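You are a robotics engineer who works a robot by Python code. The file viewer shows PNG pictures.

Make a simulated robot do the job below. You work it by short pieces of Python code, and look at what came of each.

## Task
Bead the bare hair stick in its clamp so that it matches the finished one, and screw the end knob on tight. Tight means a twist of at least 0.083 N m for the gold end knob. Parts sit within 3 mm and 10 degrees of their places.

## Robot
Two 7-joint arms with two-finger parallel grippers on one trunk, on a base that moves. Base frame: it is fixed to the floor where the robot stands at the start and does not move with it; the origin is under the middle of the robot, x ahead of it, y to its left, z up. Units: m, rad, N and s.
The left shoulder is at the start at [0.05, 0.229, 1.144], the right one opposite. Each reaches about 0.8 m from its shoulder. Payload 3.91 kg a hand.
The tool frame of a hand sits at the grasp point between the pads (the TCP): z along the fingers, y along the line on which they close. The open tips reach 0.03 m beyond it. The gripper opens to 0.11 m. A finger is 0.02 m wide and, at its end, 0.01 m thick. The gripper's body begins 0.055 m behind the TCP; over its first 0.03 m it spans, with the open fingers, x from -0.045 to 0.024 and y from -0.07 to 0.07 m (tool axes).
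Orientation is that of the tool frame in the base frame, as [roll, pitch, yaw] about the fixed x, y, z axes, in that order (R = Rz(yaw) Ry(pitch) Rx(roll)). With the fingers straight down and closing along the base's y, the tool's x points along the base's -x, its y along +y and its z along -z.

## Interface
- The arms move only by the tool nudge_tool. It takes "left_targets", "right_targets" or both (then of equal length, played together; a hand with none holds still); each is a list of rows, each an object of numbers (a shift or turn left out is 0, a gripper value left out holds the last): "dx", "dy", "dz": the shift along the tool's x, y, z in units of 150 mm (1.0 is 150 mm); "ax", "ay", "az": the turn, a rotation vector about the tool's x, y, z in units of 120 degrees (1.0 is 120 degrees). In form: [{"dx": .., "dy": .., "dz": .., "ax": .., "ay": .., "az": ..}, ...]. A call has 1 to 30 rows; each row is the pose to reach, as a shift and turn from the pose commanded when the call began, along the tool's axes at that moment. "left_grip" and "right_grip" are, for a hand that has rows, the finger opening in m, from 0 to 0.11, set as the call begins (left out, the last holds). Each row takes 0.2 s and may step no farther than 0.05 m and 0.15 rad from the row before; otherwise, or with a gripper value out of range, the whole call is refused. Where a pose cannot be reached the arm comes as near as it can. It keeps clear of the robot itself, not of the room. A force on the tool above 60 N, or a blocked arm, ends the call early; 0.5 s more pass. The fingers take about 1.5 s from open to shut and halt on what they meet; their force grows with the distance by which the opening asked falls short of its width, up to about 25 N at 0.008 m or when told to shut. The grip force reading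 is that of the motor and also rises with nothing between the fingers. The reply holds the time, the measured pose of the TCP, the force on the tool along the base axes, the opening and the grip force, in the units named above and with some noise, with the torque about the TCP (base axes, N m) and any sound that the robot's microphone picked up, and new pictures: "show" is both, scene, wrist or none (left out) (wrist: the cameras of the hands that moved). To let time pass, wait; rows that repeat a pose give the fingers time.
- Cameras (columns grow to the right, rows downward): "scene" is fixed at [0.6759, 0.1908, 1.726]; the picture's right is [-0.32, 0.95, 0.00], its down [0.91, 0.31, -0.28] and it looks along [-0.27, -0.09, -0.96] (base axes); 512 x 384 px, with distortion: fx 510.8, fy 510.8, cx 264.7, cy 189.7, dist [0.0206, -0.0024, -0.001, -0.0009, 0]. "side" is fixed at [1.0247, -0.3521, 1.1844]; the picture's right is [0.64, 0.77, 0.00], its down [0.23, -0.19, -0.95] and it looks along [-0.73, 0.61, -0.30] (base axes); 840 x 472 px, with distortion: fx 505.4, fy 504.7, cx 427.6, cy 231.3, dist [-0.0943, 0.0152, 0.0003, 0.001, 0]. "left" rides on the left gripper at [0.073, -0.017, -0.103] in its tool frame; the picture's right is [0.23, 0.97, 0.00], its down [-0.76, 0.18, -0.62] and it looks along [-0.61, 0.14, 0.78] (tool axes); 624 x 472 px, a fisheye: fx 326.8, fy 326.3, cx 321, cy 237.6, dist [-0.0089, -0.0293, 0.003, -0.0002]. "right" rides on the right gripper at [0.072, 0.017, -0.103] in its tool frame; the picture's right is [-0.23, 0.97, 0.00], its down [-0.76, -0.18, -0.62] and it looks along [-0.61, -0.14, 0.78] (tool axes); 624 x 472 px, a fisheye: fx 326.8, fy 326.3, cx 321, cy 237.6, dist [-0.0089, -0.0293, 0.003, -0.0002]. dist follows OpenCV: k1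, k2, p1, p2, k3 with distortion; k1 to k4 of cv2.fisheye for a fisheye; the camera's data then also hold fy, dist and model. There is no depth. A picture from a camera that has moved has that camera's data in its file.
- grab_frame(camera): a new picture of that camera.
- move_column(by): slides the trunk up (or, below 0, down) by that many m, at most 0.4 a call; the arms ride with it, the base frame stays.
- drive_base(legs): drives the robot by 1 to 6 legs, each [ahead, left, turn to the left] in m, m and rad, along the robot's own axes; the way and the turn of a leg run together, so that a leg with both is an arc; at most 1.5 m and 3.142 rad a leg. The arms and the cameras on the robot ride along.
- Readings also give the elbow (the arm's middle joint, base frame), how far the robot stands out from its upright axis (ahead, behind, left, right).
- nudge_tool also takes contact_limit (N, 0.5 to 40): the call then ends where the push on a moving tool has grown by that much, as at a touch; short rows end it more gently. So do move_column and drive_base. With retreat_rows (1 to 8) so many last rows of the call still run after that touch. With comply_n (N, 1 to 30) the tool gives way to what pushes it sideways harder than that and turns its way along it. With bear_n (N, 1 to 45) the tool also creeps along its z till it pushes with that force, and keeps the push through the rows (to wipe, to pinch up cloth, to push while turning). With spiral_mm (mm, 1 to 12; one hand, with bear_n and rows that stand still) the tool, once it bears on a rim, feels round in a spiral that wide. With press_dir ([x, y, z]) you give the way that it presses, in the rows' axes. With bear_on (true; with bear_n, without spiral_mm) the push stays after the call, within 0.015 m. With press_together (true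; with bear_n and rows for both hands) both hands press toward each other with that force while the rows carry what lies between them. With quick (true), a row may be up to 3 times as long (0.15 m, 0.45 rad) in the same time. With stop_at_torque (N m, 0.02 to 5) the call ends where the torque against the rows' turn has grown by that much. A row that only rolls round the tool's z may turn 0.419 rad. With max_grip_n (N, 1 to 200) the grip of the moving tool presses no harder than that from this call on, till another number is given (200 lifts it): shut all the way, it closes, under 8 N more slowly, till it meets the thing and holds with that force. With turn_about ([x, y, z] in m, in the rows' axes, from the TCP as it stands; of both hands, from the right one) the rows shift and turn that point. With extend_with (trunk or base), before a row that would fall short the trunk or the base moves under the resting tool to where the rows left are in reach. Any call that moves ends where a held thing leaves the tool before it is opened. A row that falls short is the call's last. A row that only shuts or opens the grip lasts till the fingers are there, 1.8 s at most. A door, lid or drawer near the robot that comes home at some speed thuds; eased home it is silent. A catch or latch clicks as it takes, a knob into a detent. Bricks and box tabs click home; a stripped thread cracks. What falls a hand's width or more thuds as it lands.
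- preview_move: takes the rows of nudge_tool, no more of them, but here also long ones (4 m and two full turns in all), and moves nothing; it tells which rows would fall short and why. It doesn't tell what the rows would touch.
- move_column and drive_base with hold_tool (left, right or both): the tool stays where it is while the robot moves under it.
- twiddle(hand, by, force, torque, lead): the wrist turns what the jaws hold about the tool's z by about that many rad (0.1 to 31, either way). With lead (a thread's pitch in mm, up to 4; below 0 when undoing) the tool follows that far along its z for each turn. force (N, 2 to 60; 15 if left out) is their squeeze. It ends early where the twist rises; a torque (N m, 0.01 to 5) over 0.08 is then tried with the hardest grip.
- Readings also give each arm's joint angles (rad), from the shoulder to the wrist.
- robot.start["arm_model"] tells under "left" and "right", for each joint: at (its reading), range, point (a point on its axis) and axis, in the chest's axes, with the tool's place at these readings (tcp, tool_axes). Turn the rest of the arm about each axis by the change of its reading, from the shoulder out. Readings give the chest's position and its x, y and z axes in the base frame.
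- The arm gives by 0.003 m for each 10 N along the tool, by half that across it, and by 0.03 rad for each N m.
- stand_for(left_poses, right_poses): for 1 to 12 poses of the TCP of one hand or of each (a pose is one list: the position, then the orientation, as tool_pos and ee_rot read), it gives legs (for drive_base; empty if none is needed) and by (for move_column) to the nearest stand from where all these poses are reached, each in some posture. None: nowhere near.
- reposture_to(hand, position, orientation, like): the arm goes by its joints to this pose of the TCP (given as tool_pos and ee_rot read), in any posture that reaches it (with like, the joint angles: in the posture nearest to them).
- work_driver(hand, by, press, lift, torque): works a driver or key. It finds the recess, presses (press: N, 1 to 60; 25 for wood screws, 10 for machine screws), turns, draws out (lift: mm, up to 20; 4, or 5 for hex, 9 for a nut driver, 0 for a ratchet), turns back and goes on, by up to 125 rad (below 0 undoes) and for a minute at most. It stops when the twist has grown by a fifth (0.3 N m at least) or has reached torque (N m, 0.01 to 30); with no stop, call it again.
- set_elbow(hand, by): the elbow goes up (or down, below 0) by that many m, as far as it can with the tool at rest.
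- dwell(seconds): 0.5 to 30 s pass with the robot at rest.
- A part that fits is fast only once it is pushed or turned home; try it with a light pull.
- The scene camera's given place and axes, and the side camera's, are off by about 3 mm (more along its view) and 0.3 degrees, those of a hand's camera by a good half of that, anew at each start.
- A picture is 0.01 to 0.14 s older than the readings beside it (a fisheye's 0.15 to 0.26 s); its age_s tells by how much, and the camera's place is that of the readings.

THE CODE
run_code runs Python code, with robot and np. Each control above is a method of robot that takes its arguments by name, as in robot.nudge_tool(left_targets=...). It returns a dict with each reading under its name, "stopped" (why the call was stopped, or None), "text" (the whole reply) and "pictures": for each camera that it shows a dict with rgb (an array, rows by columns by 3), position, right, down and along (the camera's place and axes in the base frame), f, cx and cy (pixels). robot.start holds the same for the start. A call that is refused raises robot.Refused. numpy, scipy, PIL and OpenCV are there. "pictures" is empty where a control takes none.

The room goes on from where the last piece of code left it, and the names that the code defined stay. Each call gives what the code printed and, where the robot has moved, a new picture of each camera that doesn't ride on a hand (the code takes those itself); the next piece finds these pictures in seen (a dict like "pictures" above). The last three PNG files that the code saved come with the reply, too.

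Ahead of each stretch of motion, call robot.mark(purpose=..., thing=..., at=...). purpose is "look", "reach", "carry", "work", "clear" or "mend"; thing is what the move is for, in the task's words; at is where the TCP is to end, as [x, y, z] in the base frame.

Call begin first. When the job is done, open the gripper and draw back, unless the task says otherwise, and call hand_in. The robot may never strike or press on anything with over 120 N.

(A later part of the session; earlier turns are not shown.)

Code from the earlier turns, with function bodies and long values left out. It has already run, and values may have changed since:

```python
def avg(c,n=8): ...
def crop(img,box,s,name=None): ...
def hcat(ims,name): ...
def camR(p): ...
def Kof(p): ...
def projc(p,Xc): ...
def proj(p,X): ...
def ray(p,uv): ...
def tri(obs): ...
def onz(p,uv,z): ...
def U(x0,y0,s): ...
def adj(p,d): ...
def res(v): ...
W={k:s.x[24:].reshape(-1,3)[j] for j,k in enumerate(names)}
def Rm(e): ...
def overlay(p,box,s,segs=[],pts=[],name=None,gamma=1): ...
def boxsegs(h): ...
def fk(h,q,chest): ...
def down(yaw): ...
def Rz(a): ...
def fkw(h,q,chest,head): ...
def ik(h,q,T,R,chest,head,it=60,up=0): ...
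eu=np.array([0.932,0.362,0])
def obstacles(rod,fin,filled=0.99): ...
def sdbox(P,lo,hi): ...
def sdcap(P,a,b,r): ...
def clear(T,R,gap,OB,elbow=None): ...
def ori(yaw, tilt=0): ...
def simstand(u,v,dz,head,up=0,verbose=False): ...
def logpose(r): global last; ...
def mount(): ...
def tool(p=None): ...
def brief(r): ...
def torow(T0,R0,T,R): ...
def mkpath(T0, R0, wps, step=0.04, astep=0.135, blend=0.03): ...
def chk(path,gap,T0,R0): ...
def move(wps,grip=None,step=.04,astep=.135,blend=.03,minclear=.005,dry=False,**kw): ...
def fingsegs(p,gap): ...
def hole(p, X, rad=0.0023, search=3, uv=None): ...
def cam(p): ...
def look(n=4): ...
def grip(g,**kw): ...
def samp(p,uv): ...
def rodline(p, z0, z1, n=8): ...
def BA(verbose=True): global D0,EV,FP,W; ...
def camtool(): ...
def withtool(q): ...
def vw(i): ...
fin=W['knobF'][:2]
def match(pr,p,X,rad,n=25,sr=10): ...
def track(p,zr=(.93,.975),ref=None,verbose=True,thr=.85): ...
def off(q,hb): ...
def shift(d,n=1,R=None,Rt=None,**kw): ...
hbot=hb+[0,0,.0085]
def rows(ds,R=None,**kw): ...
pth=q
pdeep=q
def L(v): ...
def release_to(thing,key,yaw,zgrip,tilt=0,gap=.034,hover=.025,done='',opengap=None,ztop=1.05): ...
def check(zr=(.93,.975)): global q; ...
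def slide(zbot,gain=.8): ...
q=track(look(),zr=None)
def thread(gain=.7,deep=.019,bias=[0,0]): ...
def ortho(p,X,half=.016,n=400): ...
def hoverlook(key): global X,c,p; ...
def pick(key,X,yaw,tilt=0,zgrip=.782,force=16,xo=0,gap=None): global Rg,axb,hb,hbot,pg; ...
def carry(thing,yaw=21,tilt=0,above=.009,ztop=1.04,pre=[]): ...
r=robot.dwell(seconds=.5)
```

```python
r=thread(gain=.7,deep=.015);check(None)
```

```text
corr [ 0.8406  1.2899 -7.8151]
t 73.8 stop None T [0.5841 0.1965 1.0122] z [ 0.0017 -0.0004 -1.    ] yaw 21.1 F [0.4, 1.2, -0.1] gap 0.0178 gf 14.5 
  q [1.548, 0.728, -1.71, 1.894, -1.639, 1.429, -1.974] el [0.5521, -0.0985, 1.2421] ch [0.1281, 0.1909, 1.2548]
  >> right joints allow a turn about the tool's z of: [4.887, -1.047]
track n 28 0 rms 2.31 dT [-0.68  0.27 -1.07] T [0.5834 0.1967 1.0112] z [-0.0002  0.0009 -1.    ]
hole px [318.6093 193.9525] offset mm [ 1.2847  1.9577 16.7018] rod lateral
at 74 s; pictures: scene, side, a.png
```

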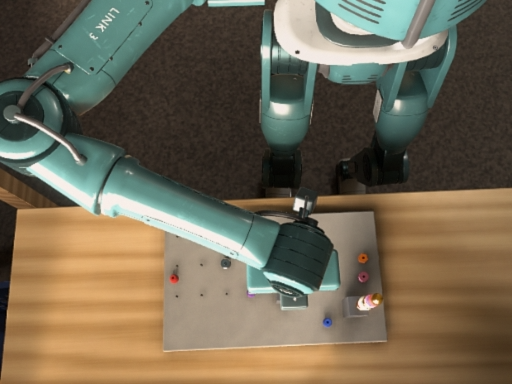

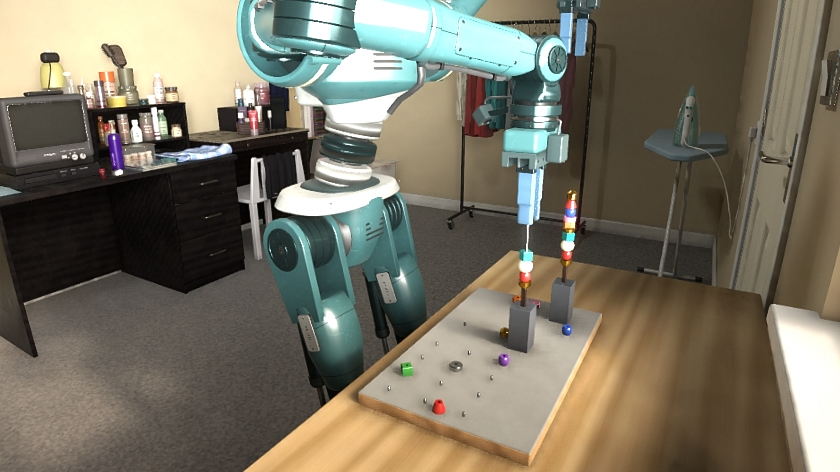

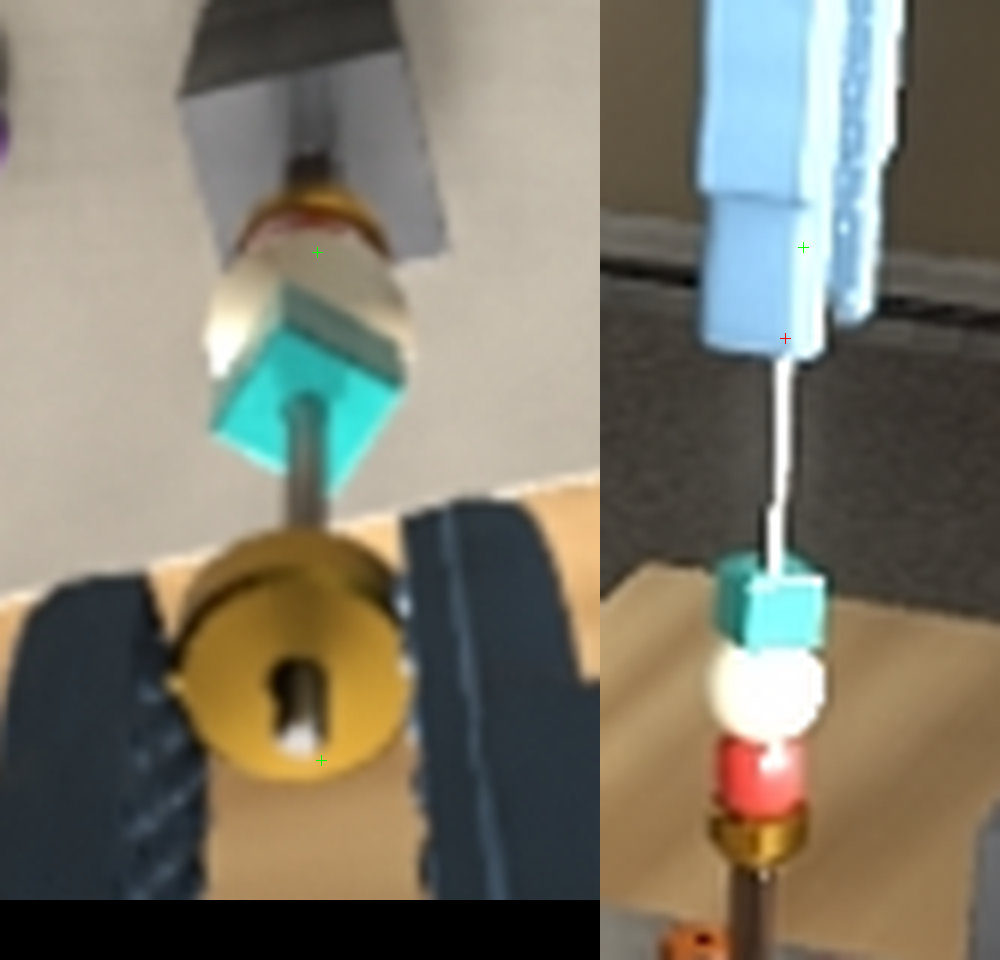

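```python
r=slide(.942,gain=.75)
assert not r['stopped']
OB=obstacles(W['tip'],W['knobF'],filled=.93)
r=release_to('orange hex bead','orange',32,.7825,done='second gold spacer bead',gap=.034)
hoverlook('orange')
```

```text
t 75.8 stop None T [0.5868 0.1996 0.9752] z [ 0.0024  0.0001 -1.    ] yaw 21.1 F [0.2, -0.5, 0.3] gap 0.0178 gf 14.3 
  q [1.497, 0.703, -1.768, 1.855, -1.696, 1.351, -1.976] el [0.5543, -0.0913, 1.2289] ch [0.1281, 0.1908, 1.2548]
  >> right joints allow a turn about the tool's z of: [5.061, -1.047]
t 76.3 stop None T [0.5867 0.1997 0.9751] z [ 0.0024  0.0001 -1.    ] yaw 21.1 F [-0.3, 0.2, -0.3] gap 0.0338 gf 0.0 
  q [1.497, 0.703, -1.768, 1.855, -1.696, 1.351, -1.976] el [0.5543, -0.0913, 1.2289] ch [0.1281, 0.1908, 1.2548]
  >> right_mean force: [-0.14, -0.38, -0.02]
  >> right joints allow a turn about the tool's z of: [5.061, -1.047]
rows 13 clear ((0.0148, 'fing'), 0, np.float64(9.662614432694605e-06), array([ 1.2552,  0.2188, -1.9452,  1.6178, -1.929 ,  1.1639, -1.8062]))
t 79.5 stop None T [0.472  0.3162 0.8371] z [-0.      0.0036 -1.    ] yaw 31.9 F [0.5, 0.0, 0.4] gap 0.0338 gf 0.2 
  q [1.25, 0.215, -1.939, 1.62, -1.936, 1.169, -1.799] el [0.5414, 0.0484, 1.1516] ch [0.1281, 0.1908, 1.2544]
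  >> right joints allow a turn about the tool's z of: [5.411, -1.222]
[317.4092 176.005 ] [0.4755 0.3162 0.7899]
at 80 s; pictures: scene, side, a.png
```

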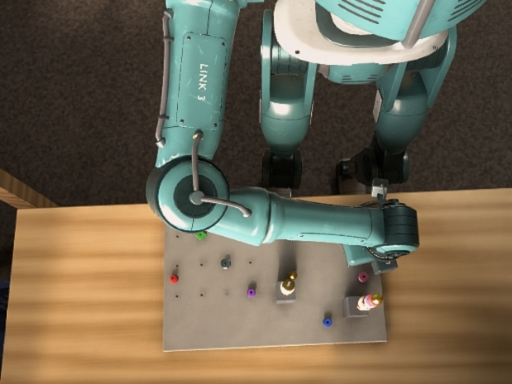

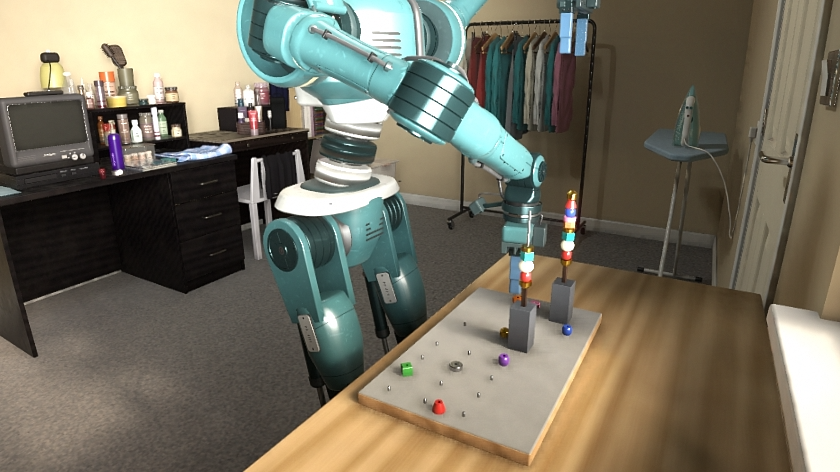

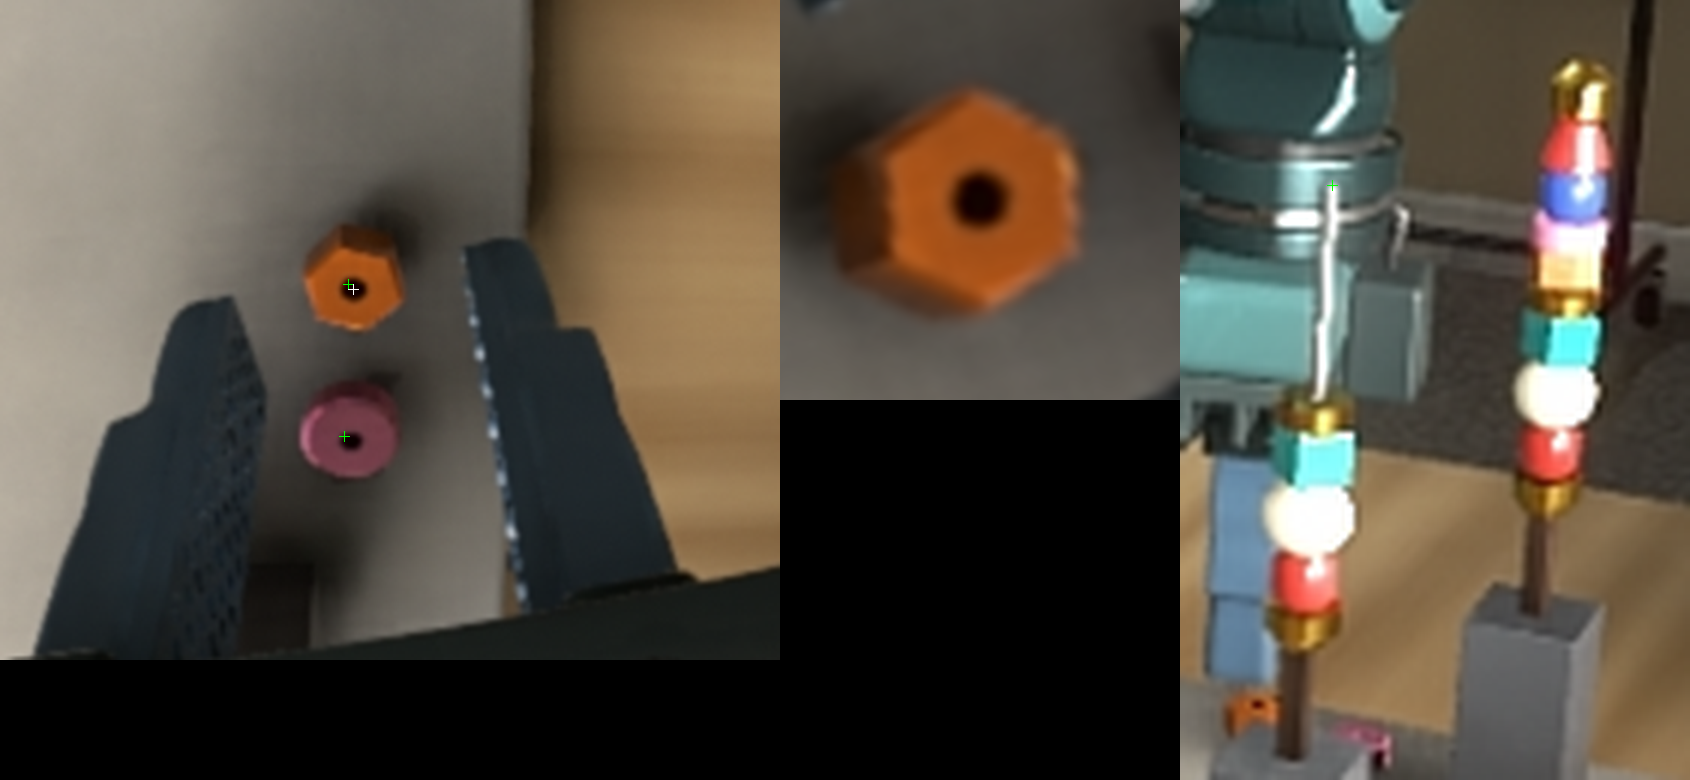

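```python
r=pick('orange',X,32,zgrip=.7825,force=16)
assert .013<r['right_finger_gap']<.019
ims=[]
for yaw in [11,21,31]:
    segs=[]
    for z in [.9458,.9555]:
        segs.append(([np.r_[fin,z]+.0092*np.array([np.cos(a),np.sin(a),0]) for a in np.radians(yaw+np.arange(7)*60)],'blue'))
    ims.append(overlay(pdeep,(530,190,590,255),9,segs))
hcat(ims,'a.png')
hcat([ortho(pdeep,np.r_[fin,.9458]),ortho(pth,np.r_[fin,.9458]),ortho(q,np.r_[fin,.9458])],'b.png')
```

```text
rows 2 clear ((0.0323, 'wj'), 1, np.float64(3.8495843361496594e-07), array([ 1.206 ,  0.1977, -1.9606,  1.5485, -1.9568,  1.1289, -1.8287]))
t 81.0 stop None T [0.4786 0.3144 0.8131] z [ 0.0036 -0.0049 -1.    ] yaw 32.0 F [-0.1, -0.4, -0.3] gap 0.0338 gf 0.1 
  q [1.21, 0.199, -1.96, 1.546, -1.953, 1.134, -1.831] el [0.5396, 0.0545, 1.1396] ch [0.1281, 0.1908, 1.2544]
  >> right joints allow a turn about the tool's z of: [5.411, -1.222]
t 82.2 stop None T [0.4788 0.3145 0.8131] z [ 0.0041 -0.0053 -1.    ] yaw 32.0 F [-0.5, 0.6, 0.5] gap 0.017 gf 14.0 
  q [1.21, 0.197, -1.96, 1.546, -1.953, 1.134, -1.831] el [0.5396, 0.0545, 1.1396] ch [0.1281, 0.1908, 1.2544]
  >> right_mean force: [-0.18, 0.29, -0.09]
  >> right joints allow a turn about the tool's z of: [5.411, -1.222]
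hole px [318.5478 192.6717] hb [ 0.0013 -0.0002  0.0226] hbot [ 0.0013 -0.0002  0.0325]
at 82 s; pictures: scene, side, a.png, b.png
```

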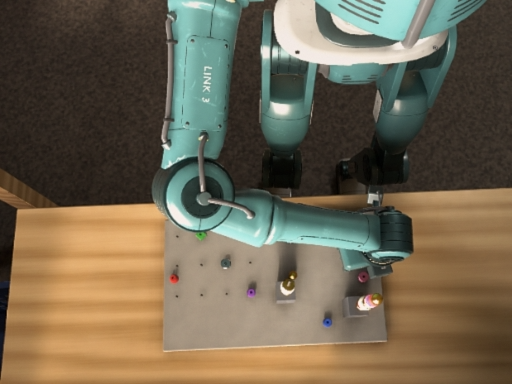

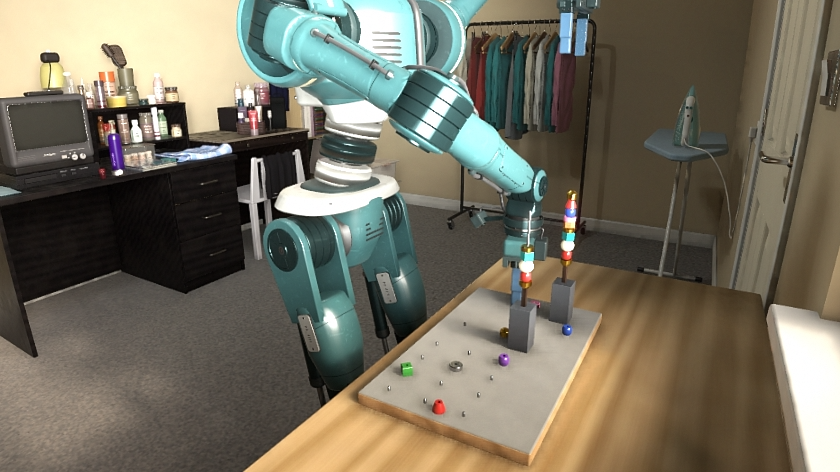

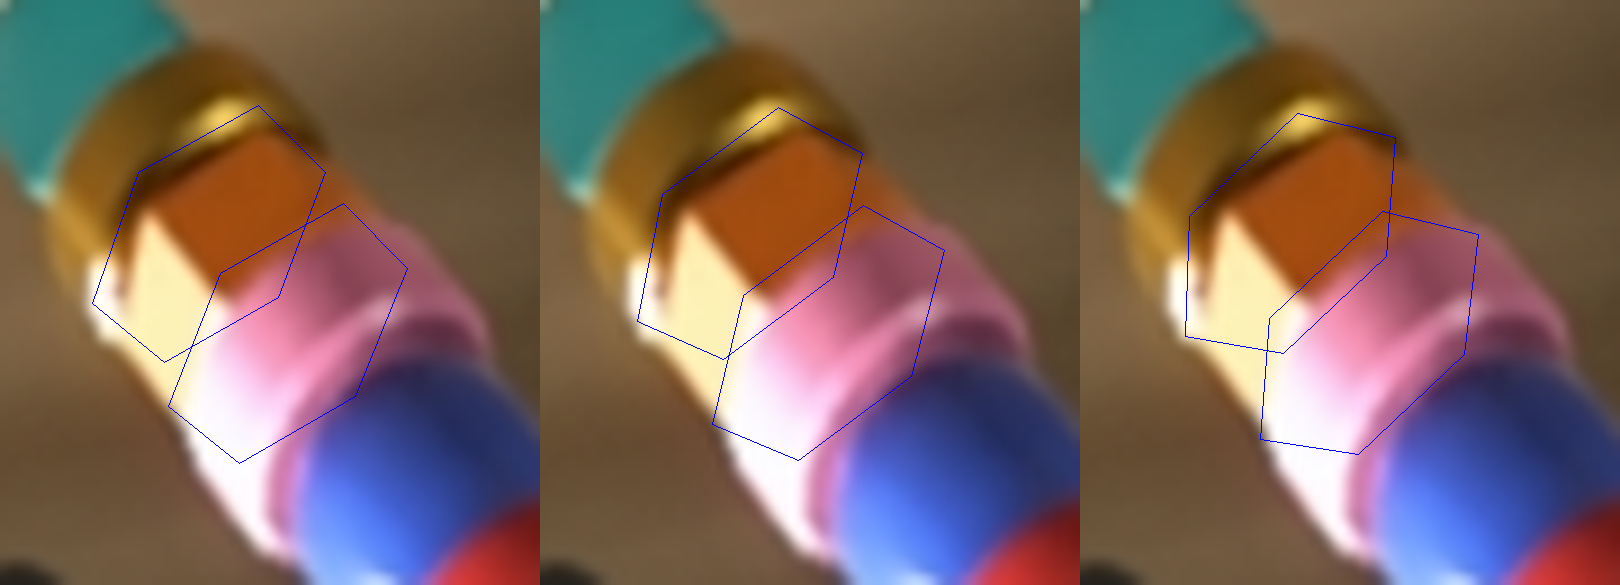

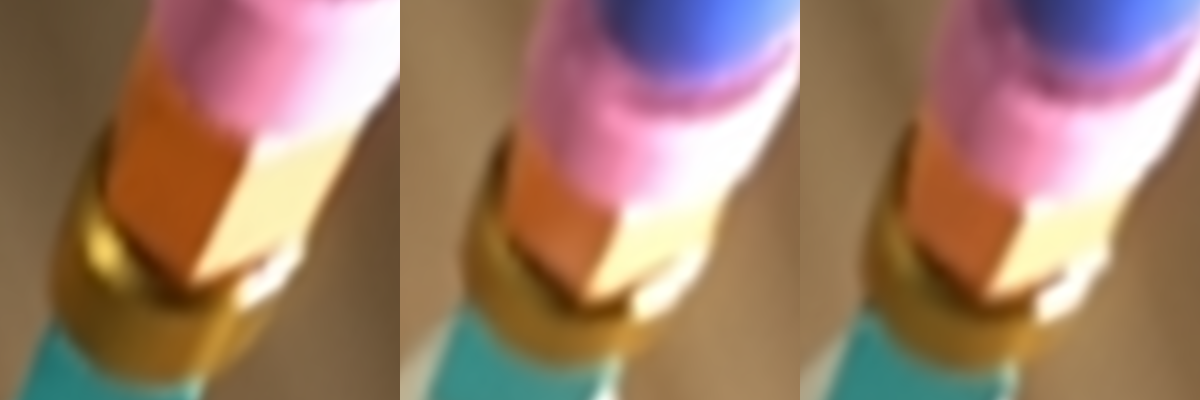

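```python
depth=.048
r=carry('orange hex bead',yaw=20)
r=robot.dwell(seconds=.5);check((.968,.982))
```

```text
rows 11 clear ((0.0116, 'tip'), 10, np.float64(6.81428151554811e-06), array([ 1.6078,  0.7271, -1.6989,  1.896 , -1.5777,  1.4637, -1.9621]))
t 84.9 stop None T [0.5851 0.1986 1.0364] z [-0.0044  0.0039 -1.    ] yaw 20.2 F [-0.3, 0.1, 0.1] gap 0.017 gf 14.1 
  q [1.611, 0.73, -1.698, 1.895, -1.569, 1.463, -1.967] el [0.5509, -0.0977, 1.2576] ch [0.1289, 0.1901, 1.2509]
  >> right joints allow a turn about the tool's z of: [4.887, -1.047]
track n 27 8 rms 1.00 dT [-0.64 -0.67 -0.78] T [0.5842 0.1978 1.0355] z [-0.0061  0.0061 -1.    ]
hole px [318.9323 192.9168] offset mm [ 0.8033  0.8581 -5.784 ] rod lateral [-0.02 -0.03 -0.03 -0.04 -0.03  0.03 -0.   -0.03]
at 85 s; pictures: scene, side, a.png
```

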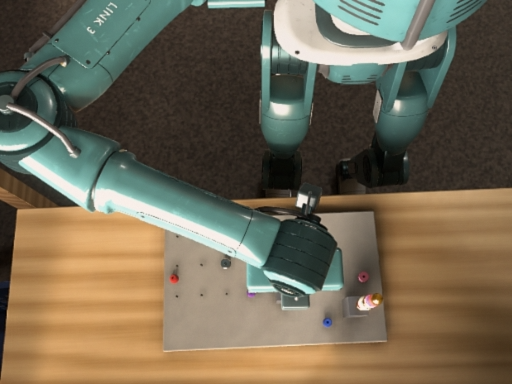

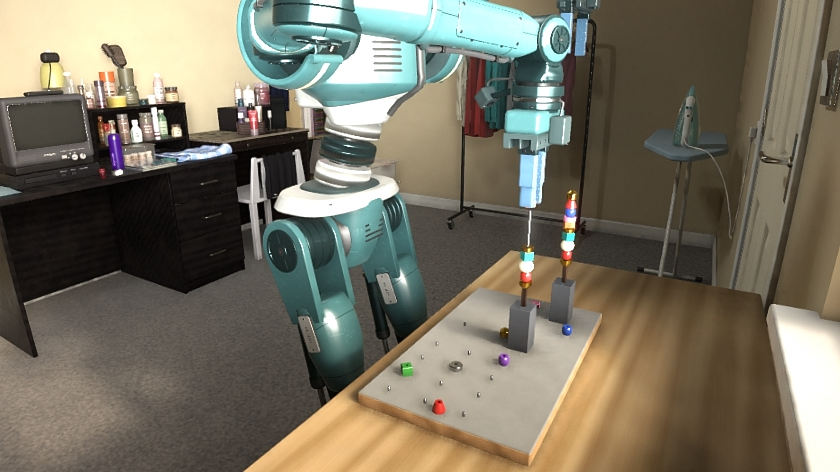

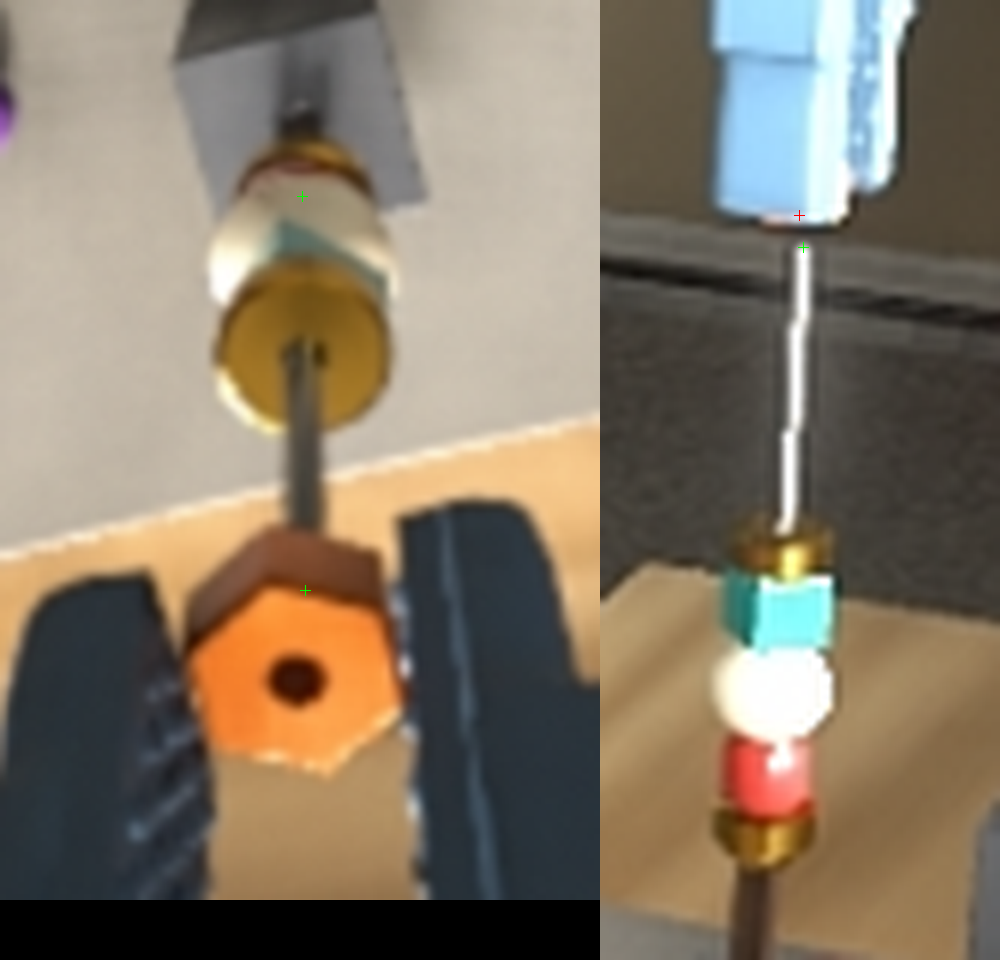

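```python
def thread(gain=.7,deep=.019,bias=[0,0],lim=4):
    d=off(q,hbot);d[:2]=(d[:2]+bias)*gain;z=d[2];print('corr',d*1000)
    zs=[(z+.002)*.5,z+.002,z+.0005,z-.0015,z-.004,z-.008,z-(.008+deep)/2,z-deep]
    return rows([[d[0],d[1],k] for k in zs],R=q['R'],contact_limit=lim)
r=thread(gain=.6,deep=.0475);check(None)
```

```text
corr [ 0.482   0.5149 -5.784 ]
t 87.1 stop stopped in row 6 (right hand): the force on the tool changed by as much as was asked; the commanded pose now lies on the row's line, as far along as the tool got T [0.5835 0.1981 1.0302] z [-0.0053  0.0037 -1.    ] yaw 20.2 F [-0.2, -0.3, 1.1] gap 0.017 gf 13.5 
  q [1.599, 0.728, -1.703, 1.897, -1.581, 1.452, -1.962] el [0.5525, -0.0983, 1.2559] ch [0.1288, 0.19, 1.2509]
  >> right joints allow a turn about the tool's z of: [4.887, -1.047]
  >> stopped in row 6 (right hand): the force on the tool changed by as much as was asked; the commanded pose now lies on the row's line, as far along as the tool got
track n 27 0 rms 1.29 dT [-0.62  0.14 -0.76] T [0.5829 0.1983 1.0295] z [-0.0062  0.0056 -1.    ]
hole px [318.9286 192.9105] offset mm [2.1405 0.4413 0.225 ] rod lateral
at 87 s; pictures: scene, side, a.png
```

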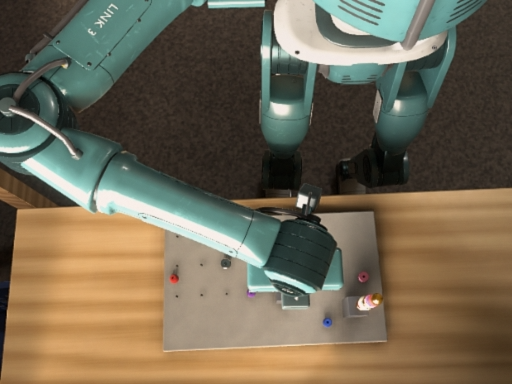

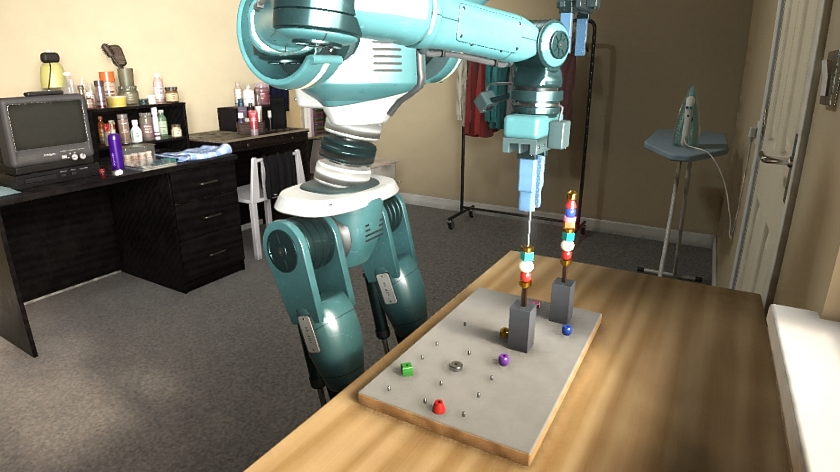

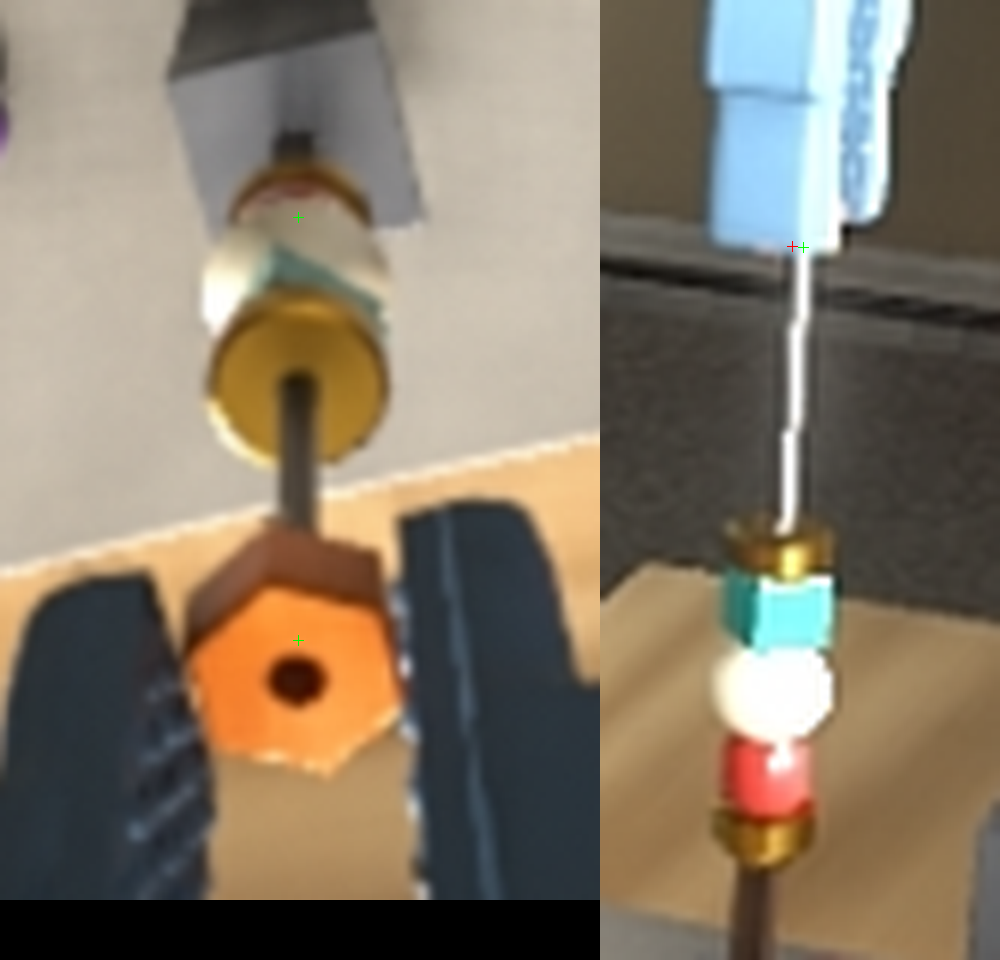

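```python
def retry(deep,gain=.9,lim=4):
    d=off(q,hbot);dx,dy=d[:2]*gain
    return rows([[dx*.5,dy*.5,.001],[dx,dy,.001],[dx,dy,-.0005],[dx,dy,-.002],[dx,dy,-.004],[dx,dy,-.008],[dx,dy,(d[2]-deep-.008)/2],[dx,dy,d[2]-deep]],R=q['R'],contact_limit=lim)
r=retry(.0475);check(None)
```

```text
t 90.2 stop None T [0.5857 0.1989 0.9832] z [-0.006   0.0043 -1.    ] yaw 20.2 F [0.2, 0.0, 1.3] gap 0.017 gf 14.3 
  q [1.51, 0.712, -1.747, 1.864, -1.674, 1.374, -1.965] el [0.5518, -0.0943, 1.2348] ch [0.129, 0.19, 1.2509]
  >> right joints allow a turn about the tool's z of: [4.887, -1.047]
track n 27 0 rms 2.76 dT [-0.38  0.42 -0.49] T [0.5854 0.1993 0.9827] z [-0.0064  0.0016 -1.    ]
hole px [318.2305 202.5572] offset mm [-0.3287 -0.4524 47.0034] rod lateral
at 90 s; pictures: scene, side, a.png
```

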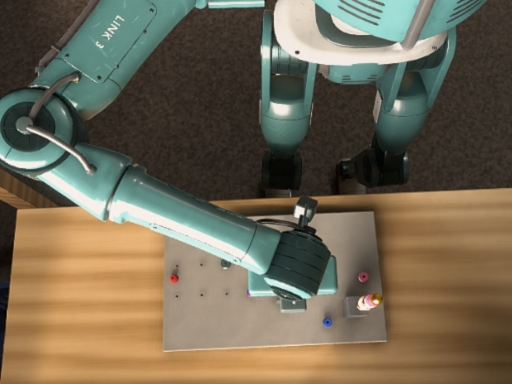

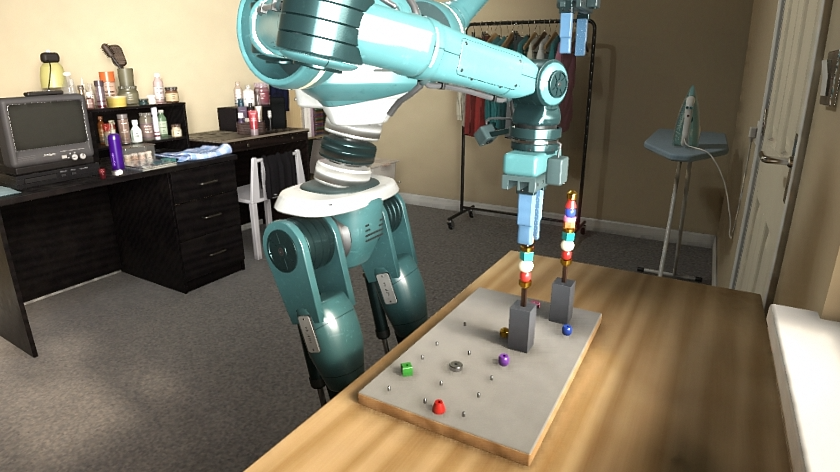

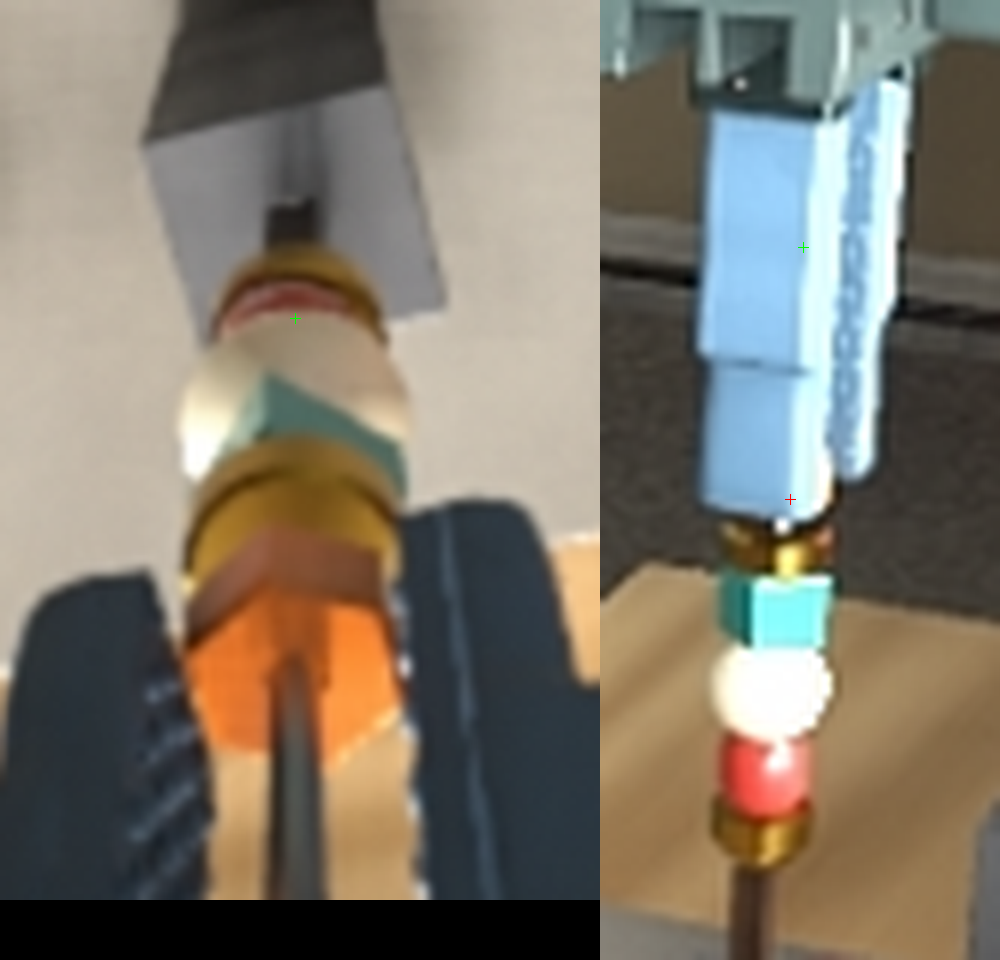

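```python
def release_to(thing,key,yaw,zgrip,tilt=0,gap=.034,hover=.025,done='',opengap=None,ztop=1.05,xo=0):
    T0,R0=tool()
    robot.mark(purpose='clear',thing=done,at=L(T0))
    grip(opengap or gap)
    R=ori(yaw,tilt);G=np.r_[W[key][:2],zgrip]-R@[xo,0,.03]
    robot.mark(purpose='reach',thing=thing,at=L(G))
    return move([([T0[0],T0[1],ztop+.005],R0),([G[0],G[1],ztop],R),(G+[0,0,hover],R)],blend=.02,grip=gap)
OB=obstacles(W['tip'],W['knobF'],filled=.94)
r=release_to('pink disc bead','pink',21,.7828,tilt=10,xo=.003,done='orange hex bead',gap=.034)
hoverlook('pink')
```

```text
t 90.8 stop None T [0.5863 0.1987 0.9836] z [-0.0045  0.0036 -1.    ] yaw 20.2 F [0.2, 1.0, 0.0] gap 0.0343 gf 0.0 
  q [1.51, 0.712, -1.747, 1.862, -1.672, 1.374, -1.967] el [0.5518, -0.0943, 1.2348] ch [0.1289, 0.19, 1.2509]
  >> right_mean force: [-0.07, -0.15, 0.03]
  >> right joints allow a turn about the tool's z of: [4.887, -1.047]
rows 12 clear ((0.0132, 'box'), 9, np.float64(6.751639003601777e-06), array([ 1.2734,  0.2184, -1.9655,  1.6313, -2.1101,  1.1519, -1.5222]))
t 93.7 stop None T [0.506  0.3244 0.8373] z [ 0.1601  0.0576 -0.9854] yaw 21.0 F [0.0, -0.4, 0.1] gap 0.0343 gf 0.0 
  q [1.281, 0.218, -1.962, 1.627, -2.093, 1.157, -1.534] el [0.5451, 0.0499, 1.1527] ch [0.1286, 0.1907, 1.2491]
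  >> right joints allow a turn about the tool's z of: [5.061, -1.571]
[318.2206 156.3319] [0.5064 0.3253 0.7887]
at 94 s; pictures: scene, side, a.png
```

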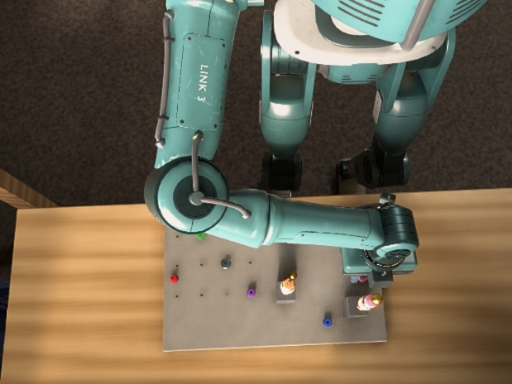

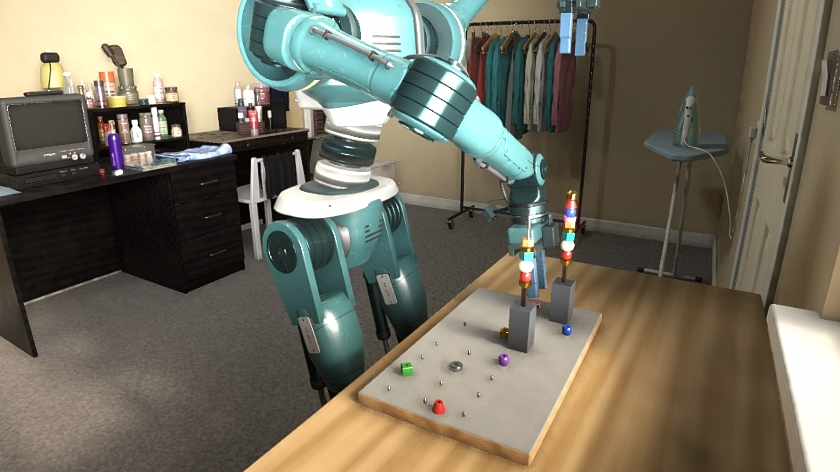

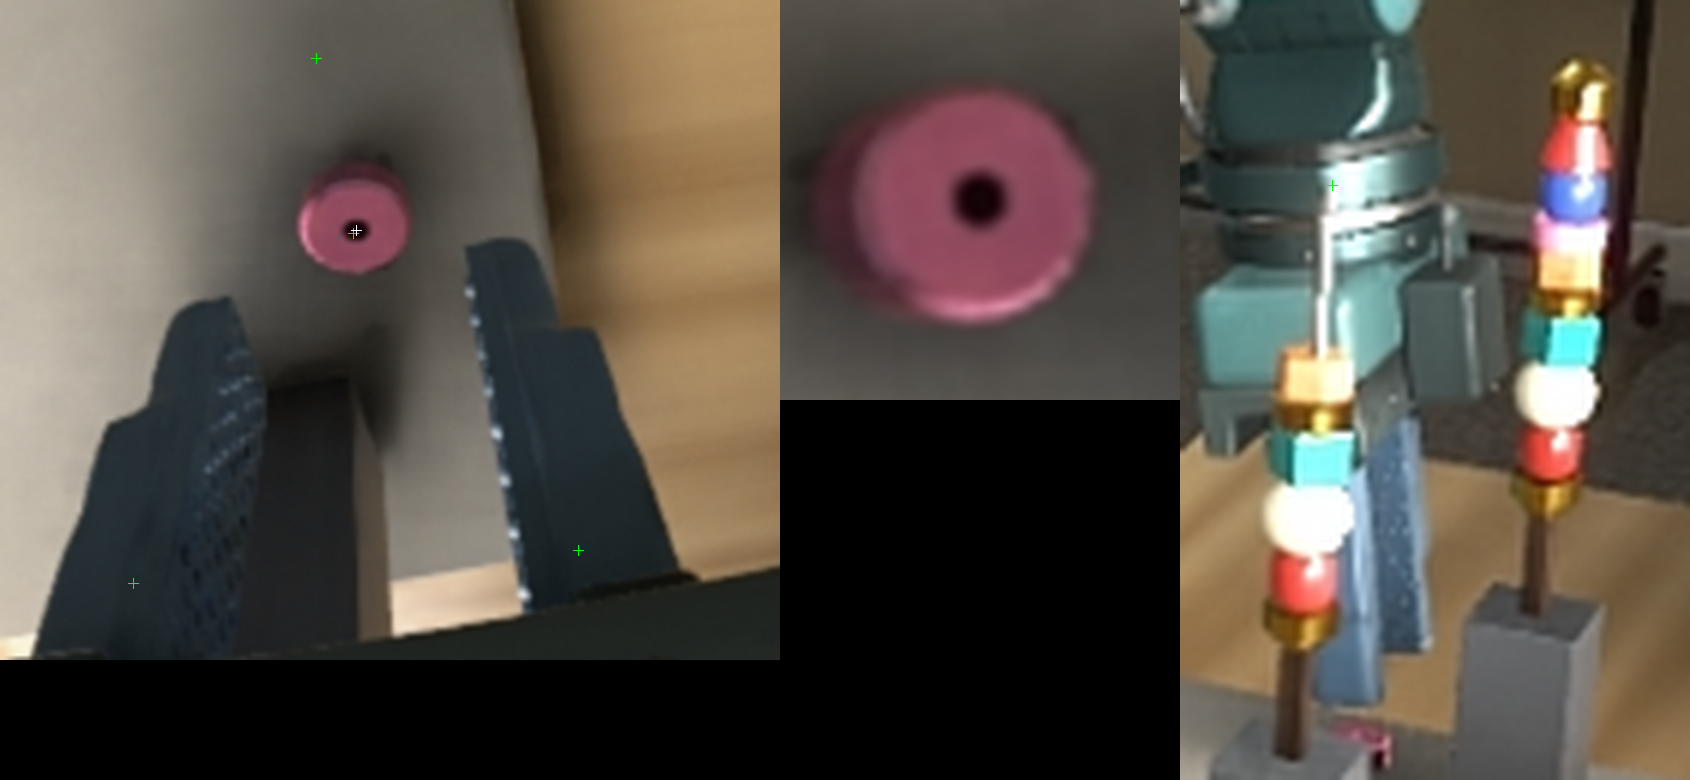

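```python
r=pick('pink',X,21,tilt=10,xo=.002,zgrip=.783,force=16)
assert .015<r['right_finger_gap']<.021
depth=.038
T0,R0=tool()
r=carry('pink disc bead',yaw=21,tilt=10,ztop=1.052,pre=[(T0-eu*.012+[0,0,.07],R0)])
r=robot.dwell(seconds=.5);check((.974,.987))
```

```text
rows 2 clear ((0.0136, 'box'), 0, np.float64(2.2968900557995743e-07), array([ 1.231 ,  0.2008, -1.9887,  1.5776, -2.1414,  1.1144, -1.5241]))
t 95.1 stop None T [0.5024 0.3255 0.8138] z [ 0.1645  0.0613 -0.9845] yaw 20.7 F [0.2, -0.7, 0.0] gap 0.0343 gf 0.0 
  q [1.232, 0.197, -1.986, 1.576, -2.142, 1.119, -1.517] el [0.5397, 0.0559, 1.1372] ch [0.1287, 0.1907, 1.2491]
  >> right joints allow a turn about the tool's z of: [5.061, -1.745]
t 96.3 stop None T [0.5023 0.3254 0.8137] z [ 0.1645  0.0616 -0.9845] yaw 20.7 F [0.1, -0.1, 0.7] gap 0.017 gf 14.5 
  q [1.23, 0.197, -1.986, 1.576, -2.142, 1.119, -1.517] el [0.5397, 0.0559, 1.1372] ch [0.1287, 0.1907, 1.2491]
  >> right_mean force: [-0.01, 0.14, -0.02]
  >> right joints allow a turn about the tool's z of: [5.061, -1.745]
hole px [319.8909 192.9766] hb [-0.0003  0.      0.0247] hbot [0.0013 0.     0.0333]
rows 11 clear ((0.0122, 'tip'), 10, np.float64(8.603558095843233e-06), array([ 1.6353,  0.7792, -1.7229,  2.0547, -1.7487,  1.4045, -1.8507]))
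t 99.1 stop None T [0.5813 0.1939 1.0377] z [ 0.1633  0.0644 -0.9845] yaw 20.7 F [-1.1, 0.2, 1.0] gap 0.017 gf 14.9 
  q [1.625, 0.785, -1.721, 2.054, -1.758, 1.4, -1.852] el [0.5471, -0.117, 1.2603] ch [0.1282, 0.1901, 1.2514]
  >> right joints allow a turn about the tool's z of: [4.887, -1.047]
track n 24 8 rms 2.50 dT [-1.41  0.14 -1.16] T [0.58   0.1939 1.0365] z [ 0.1632  0.067  -0.9843]
hole px [320.0264 192.9939] offset mm [-0.5652  2.5978 -6.3089] rod lateral [-0.11 -0.08 -0.05  0.    0.04  0.05 -0.03 -0.14]
at 100 s; pictures: scene, side, a.png
```

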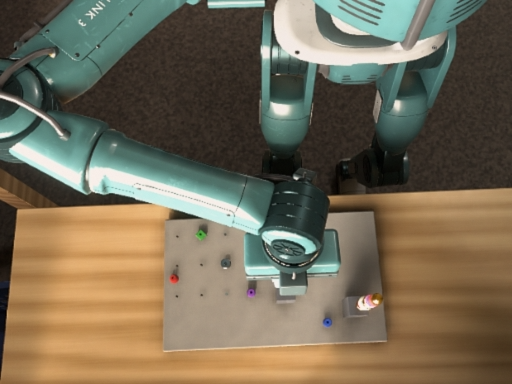

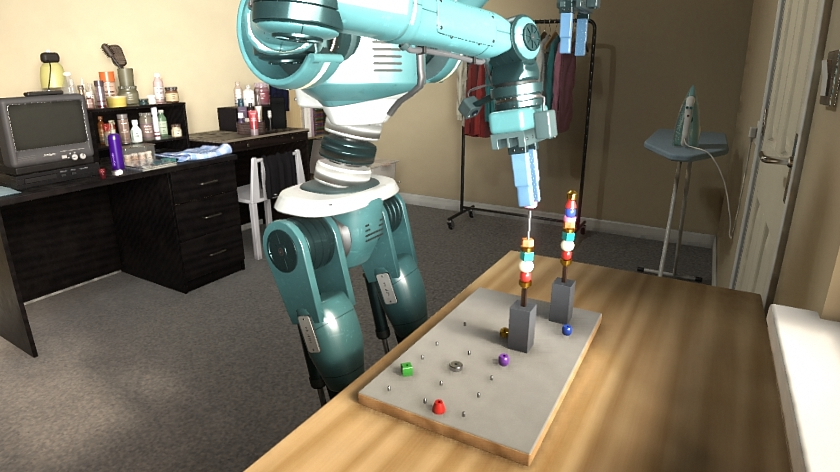

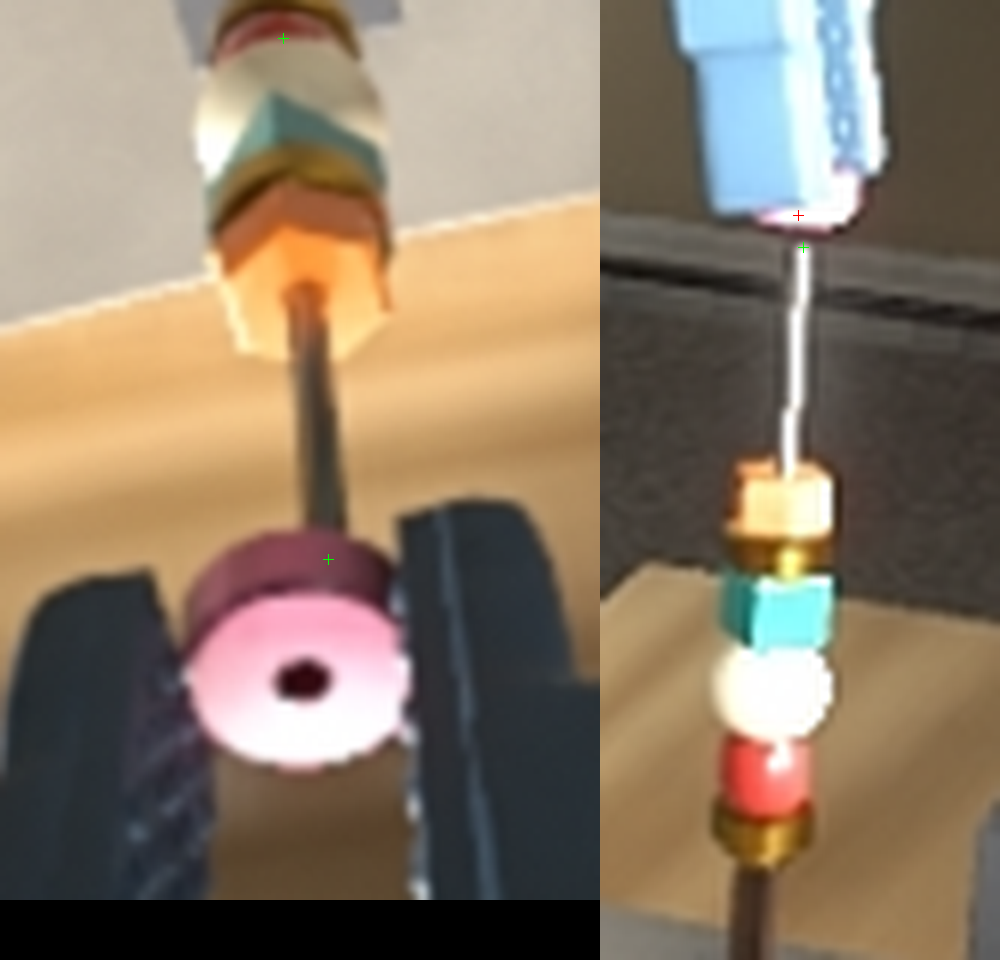

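```python
r=thread(gain=.8,deep=.0375,bias=[.0003,0]);check(None)
```

```text
corr [-0.2122  2.0782 -6.3089]
t 102.4 stop None T [0.58   0.1961 0.9921] z [ 0.1605  0.0633 -0.985 ] yaw 20.8 F [-1.1, -0.4, -0.1] gap 0.017 gf 14.4 
  q [1.536, 0.768, -1.77, 2.026, -1.864, 1.33, -1.833] el [0.547, -0.1121, 1.2408] ch [0.1283, 0.1901, 1.2514]
  >> right joints allow a turn about the tool's z of: [5.236, -1.222]
track n 20 0 rms 2.34 dT [ 0.16  1.32 -0.05] T [0.5802 0.1974 0.992 ] z [ 0.1599  0.0595 -0.9853]
hole px [321.5286 202.9348] offset mm [-0.6519 -0.6472 38.2003] rod lateral
at 102 s; pictures: scene, side, a.png
```

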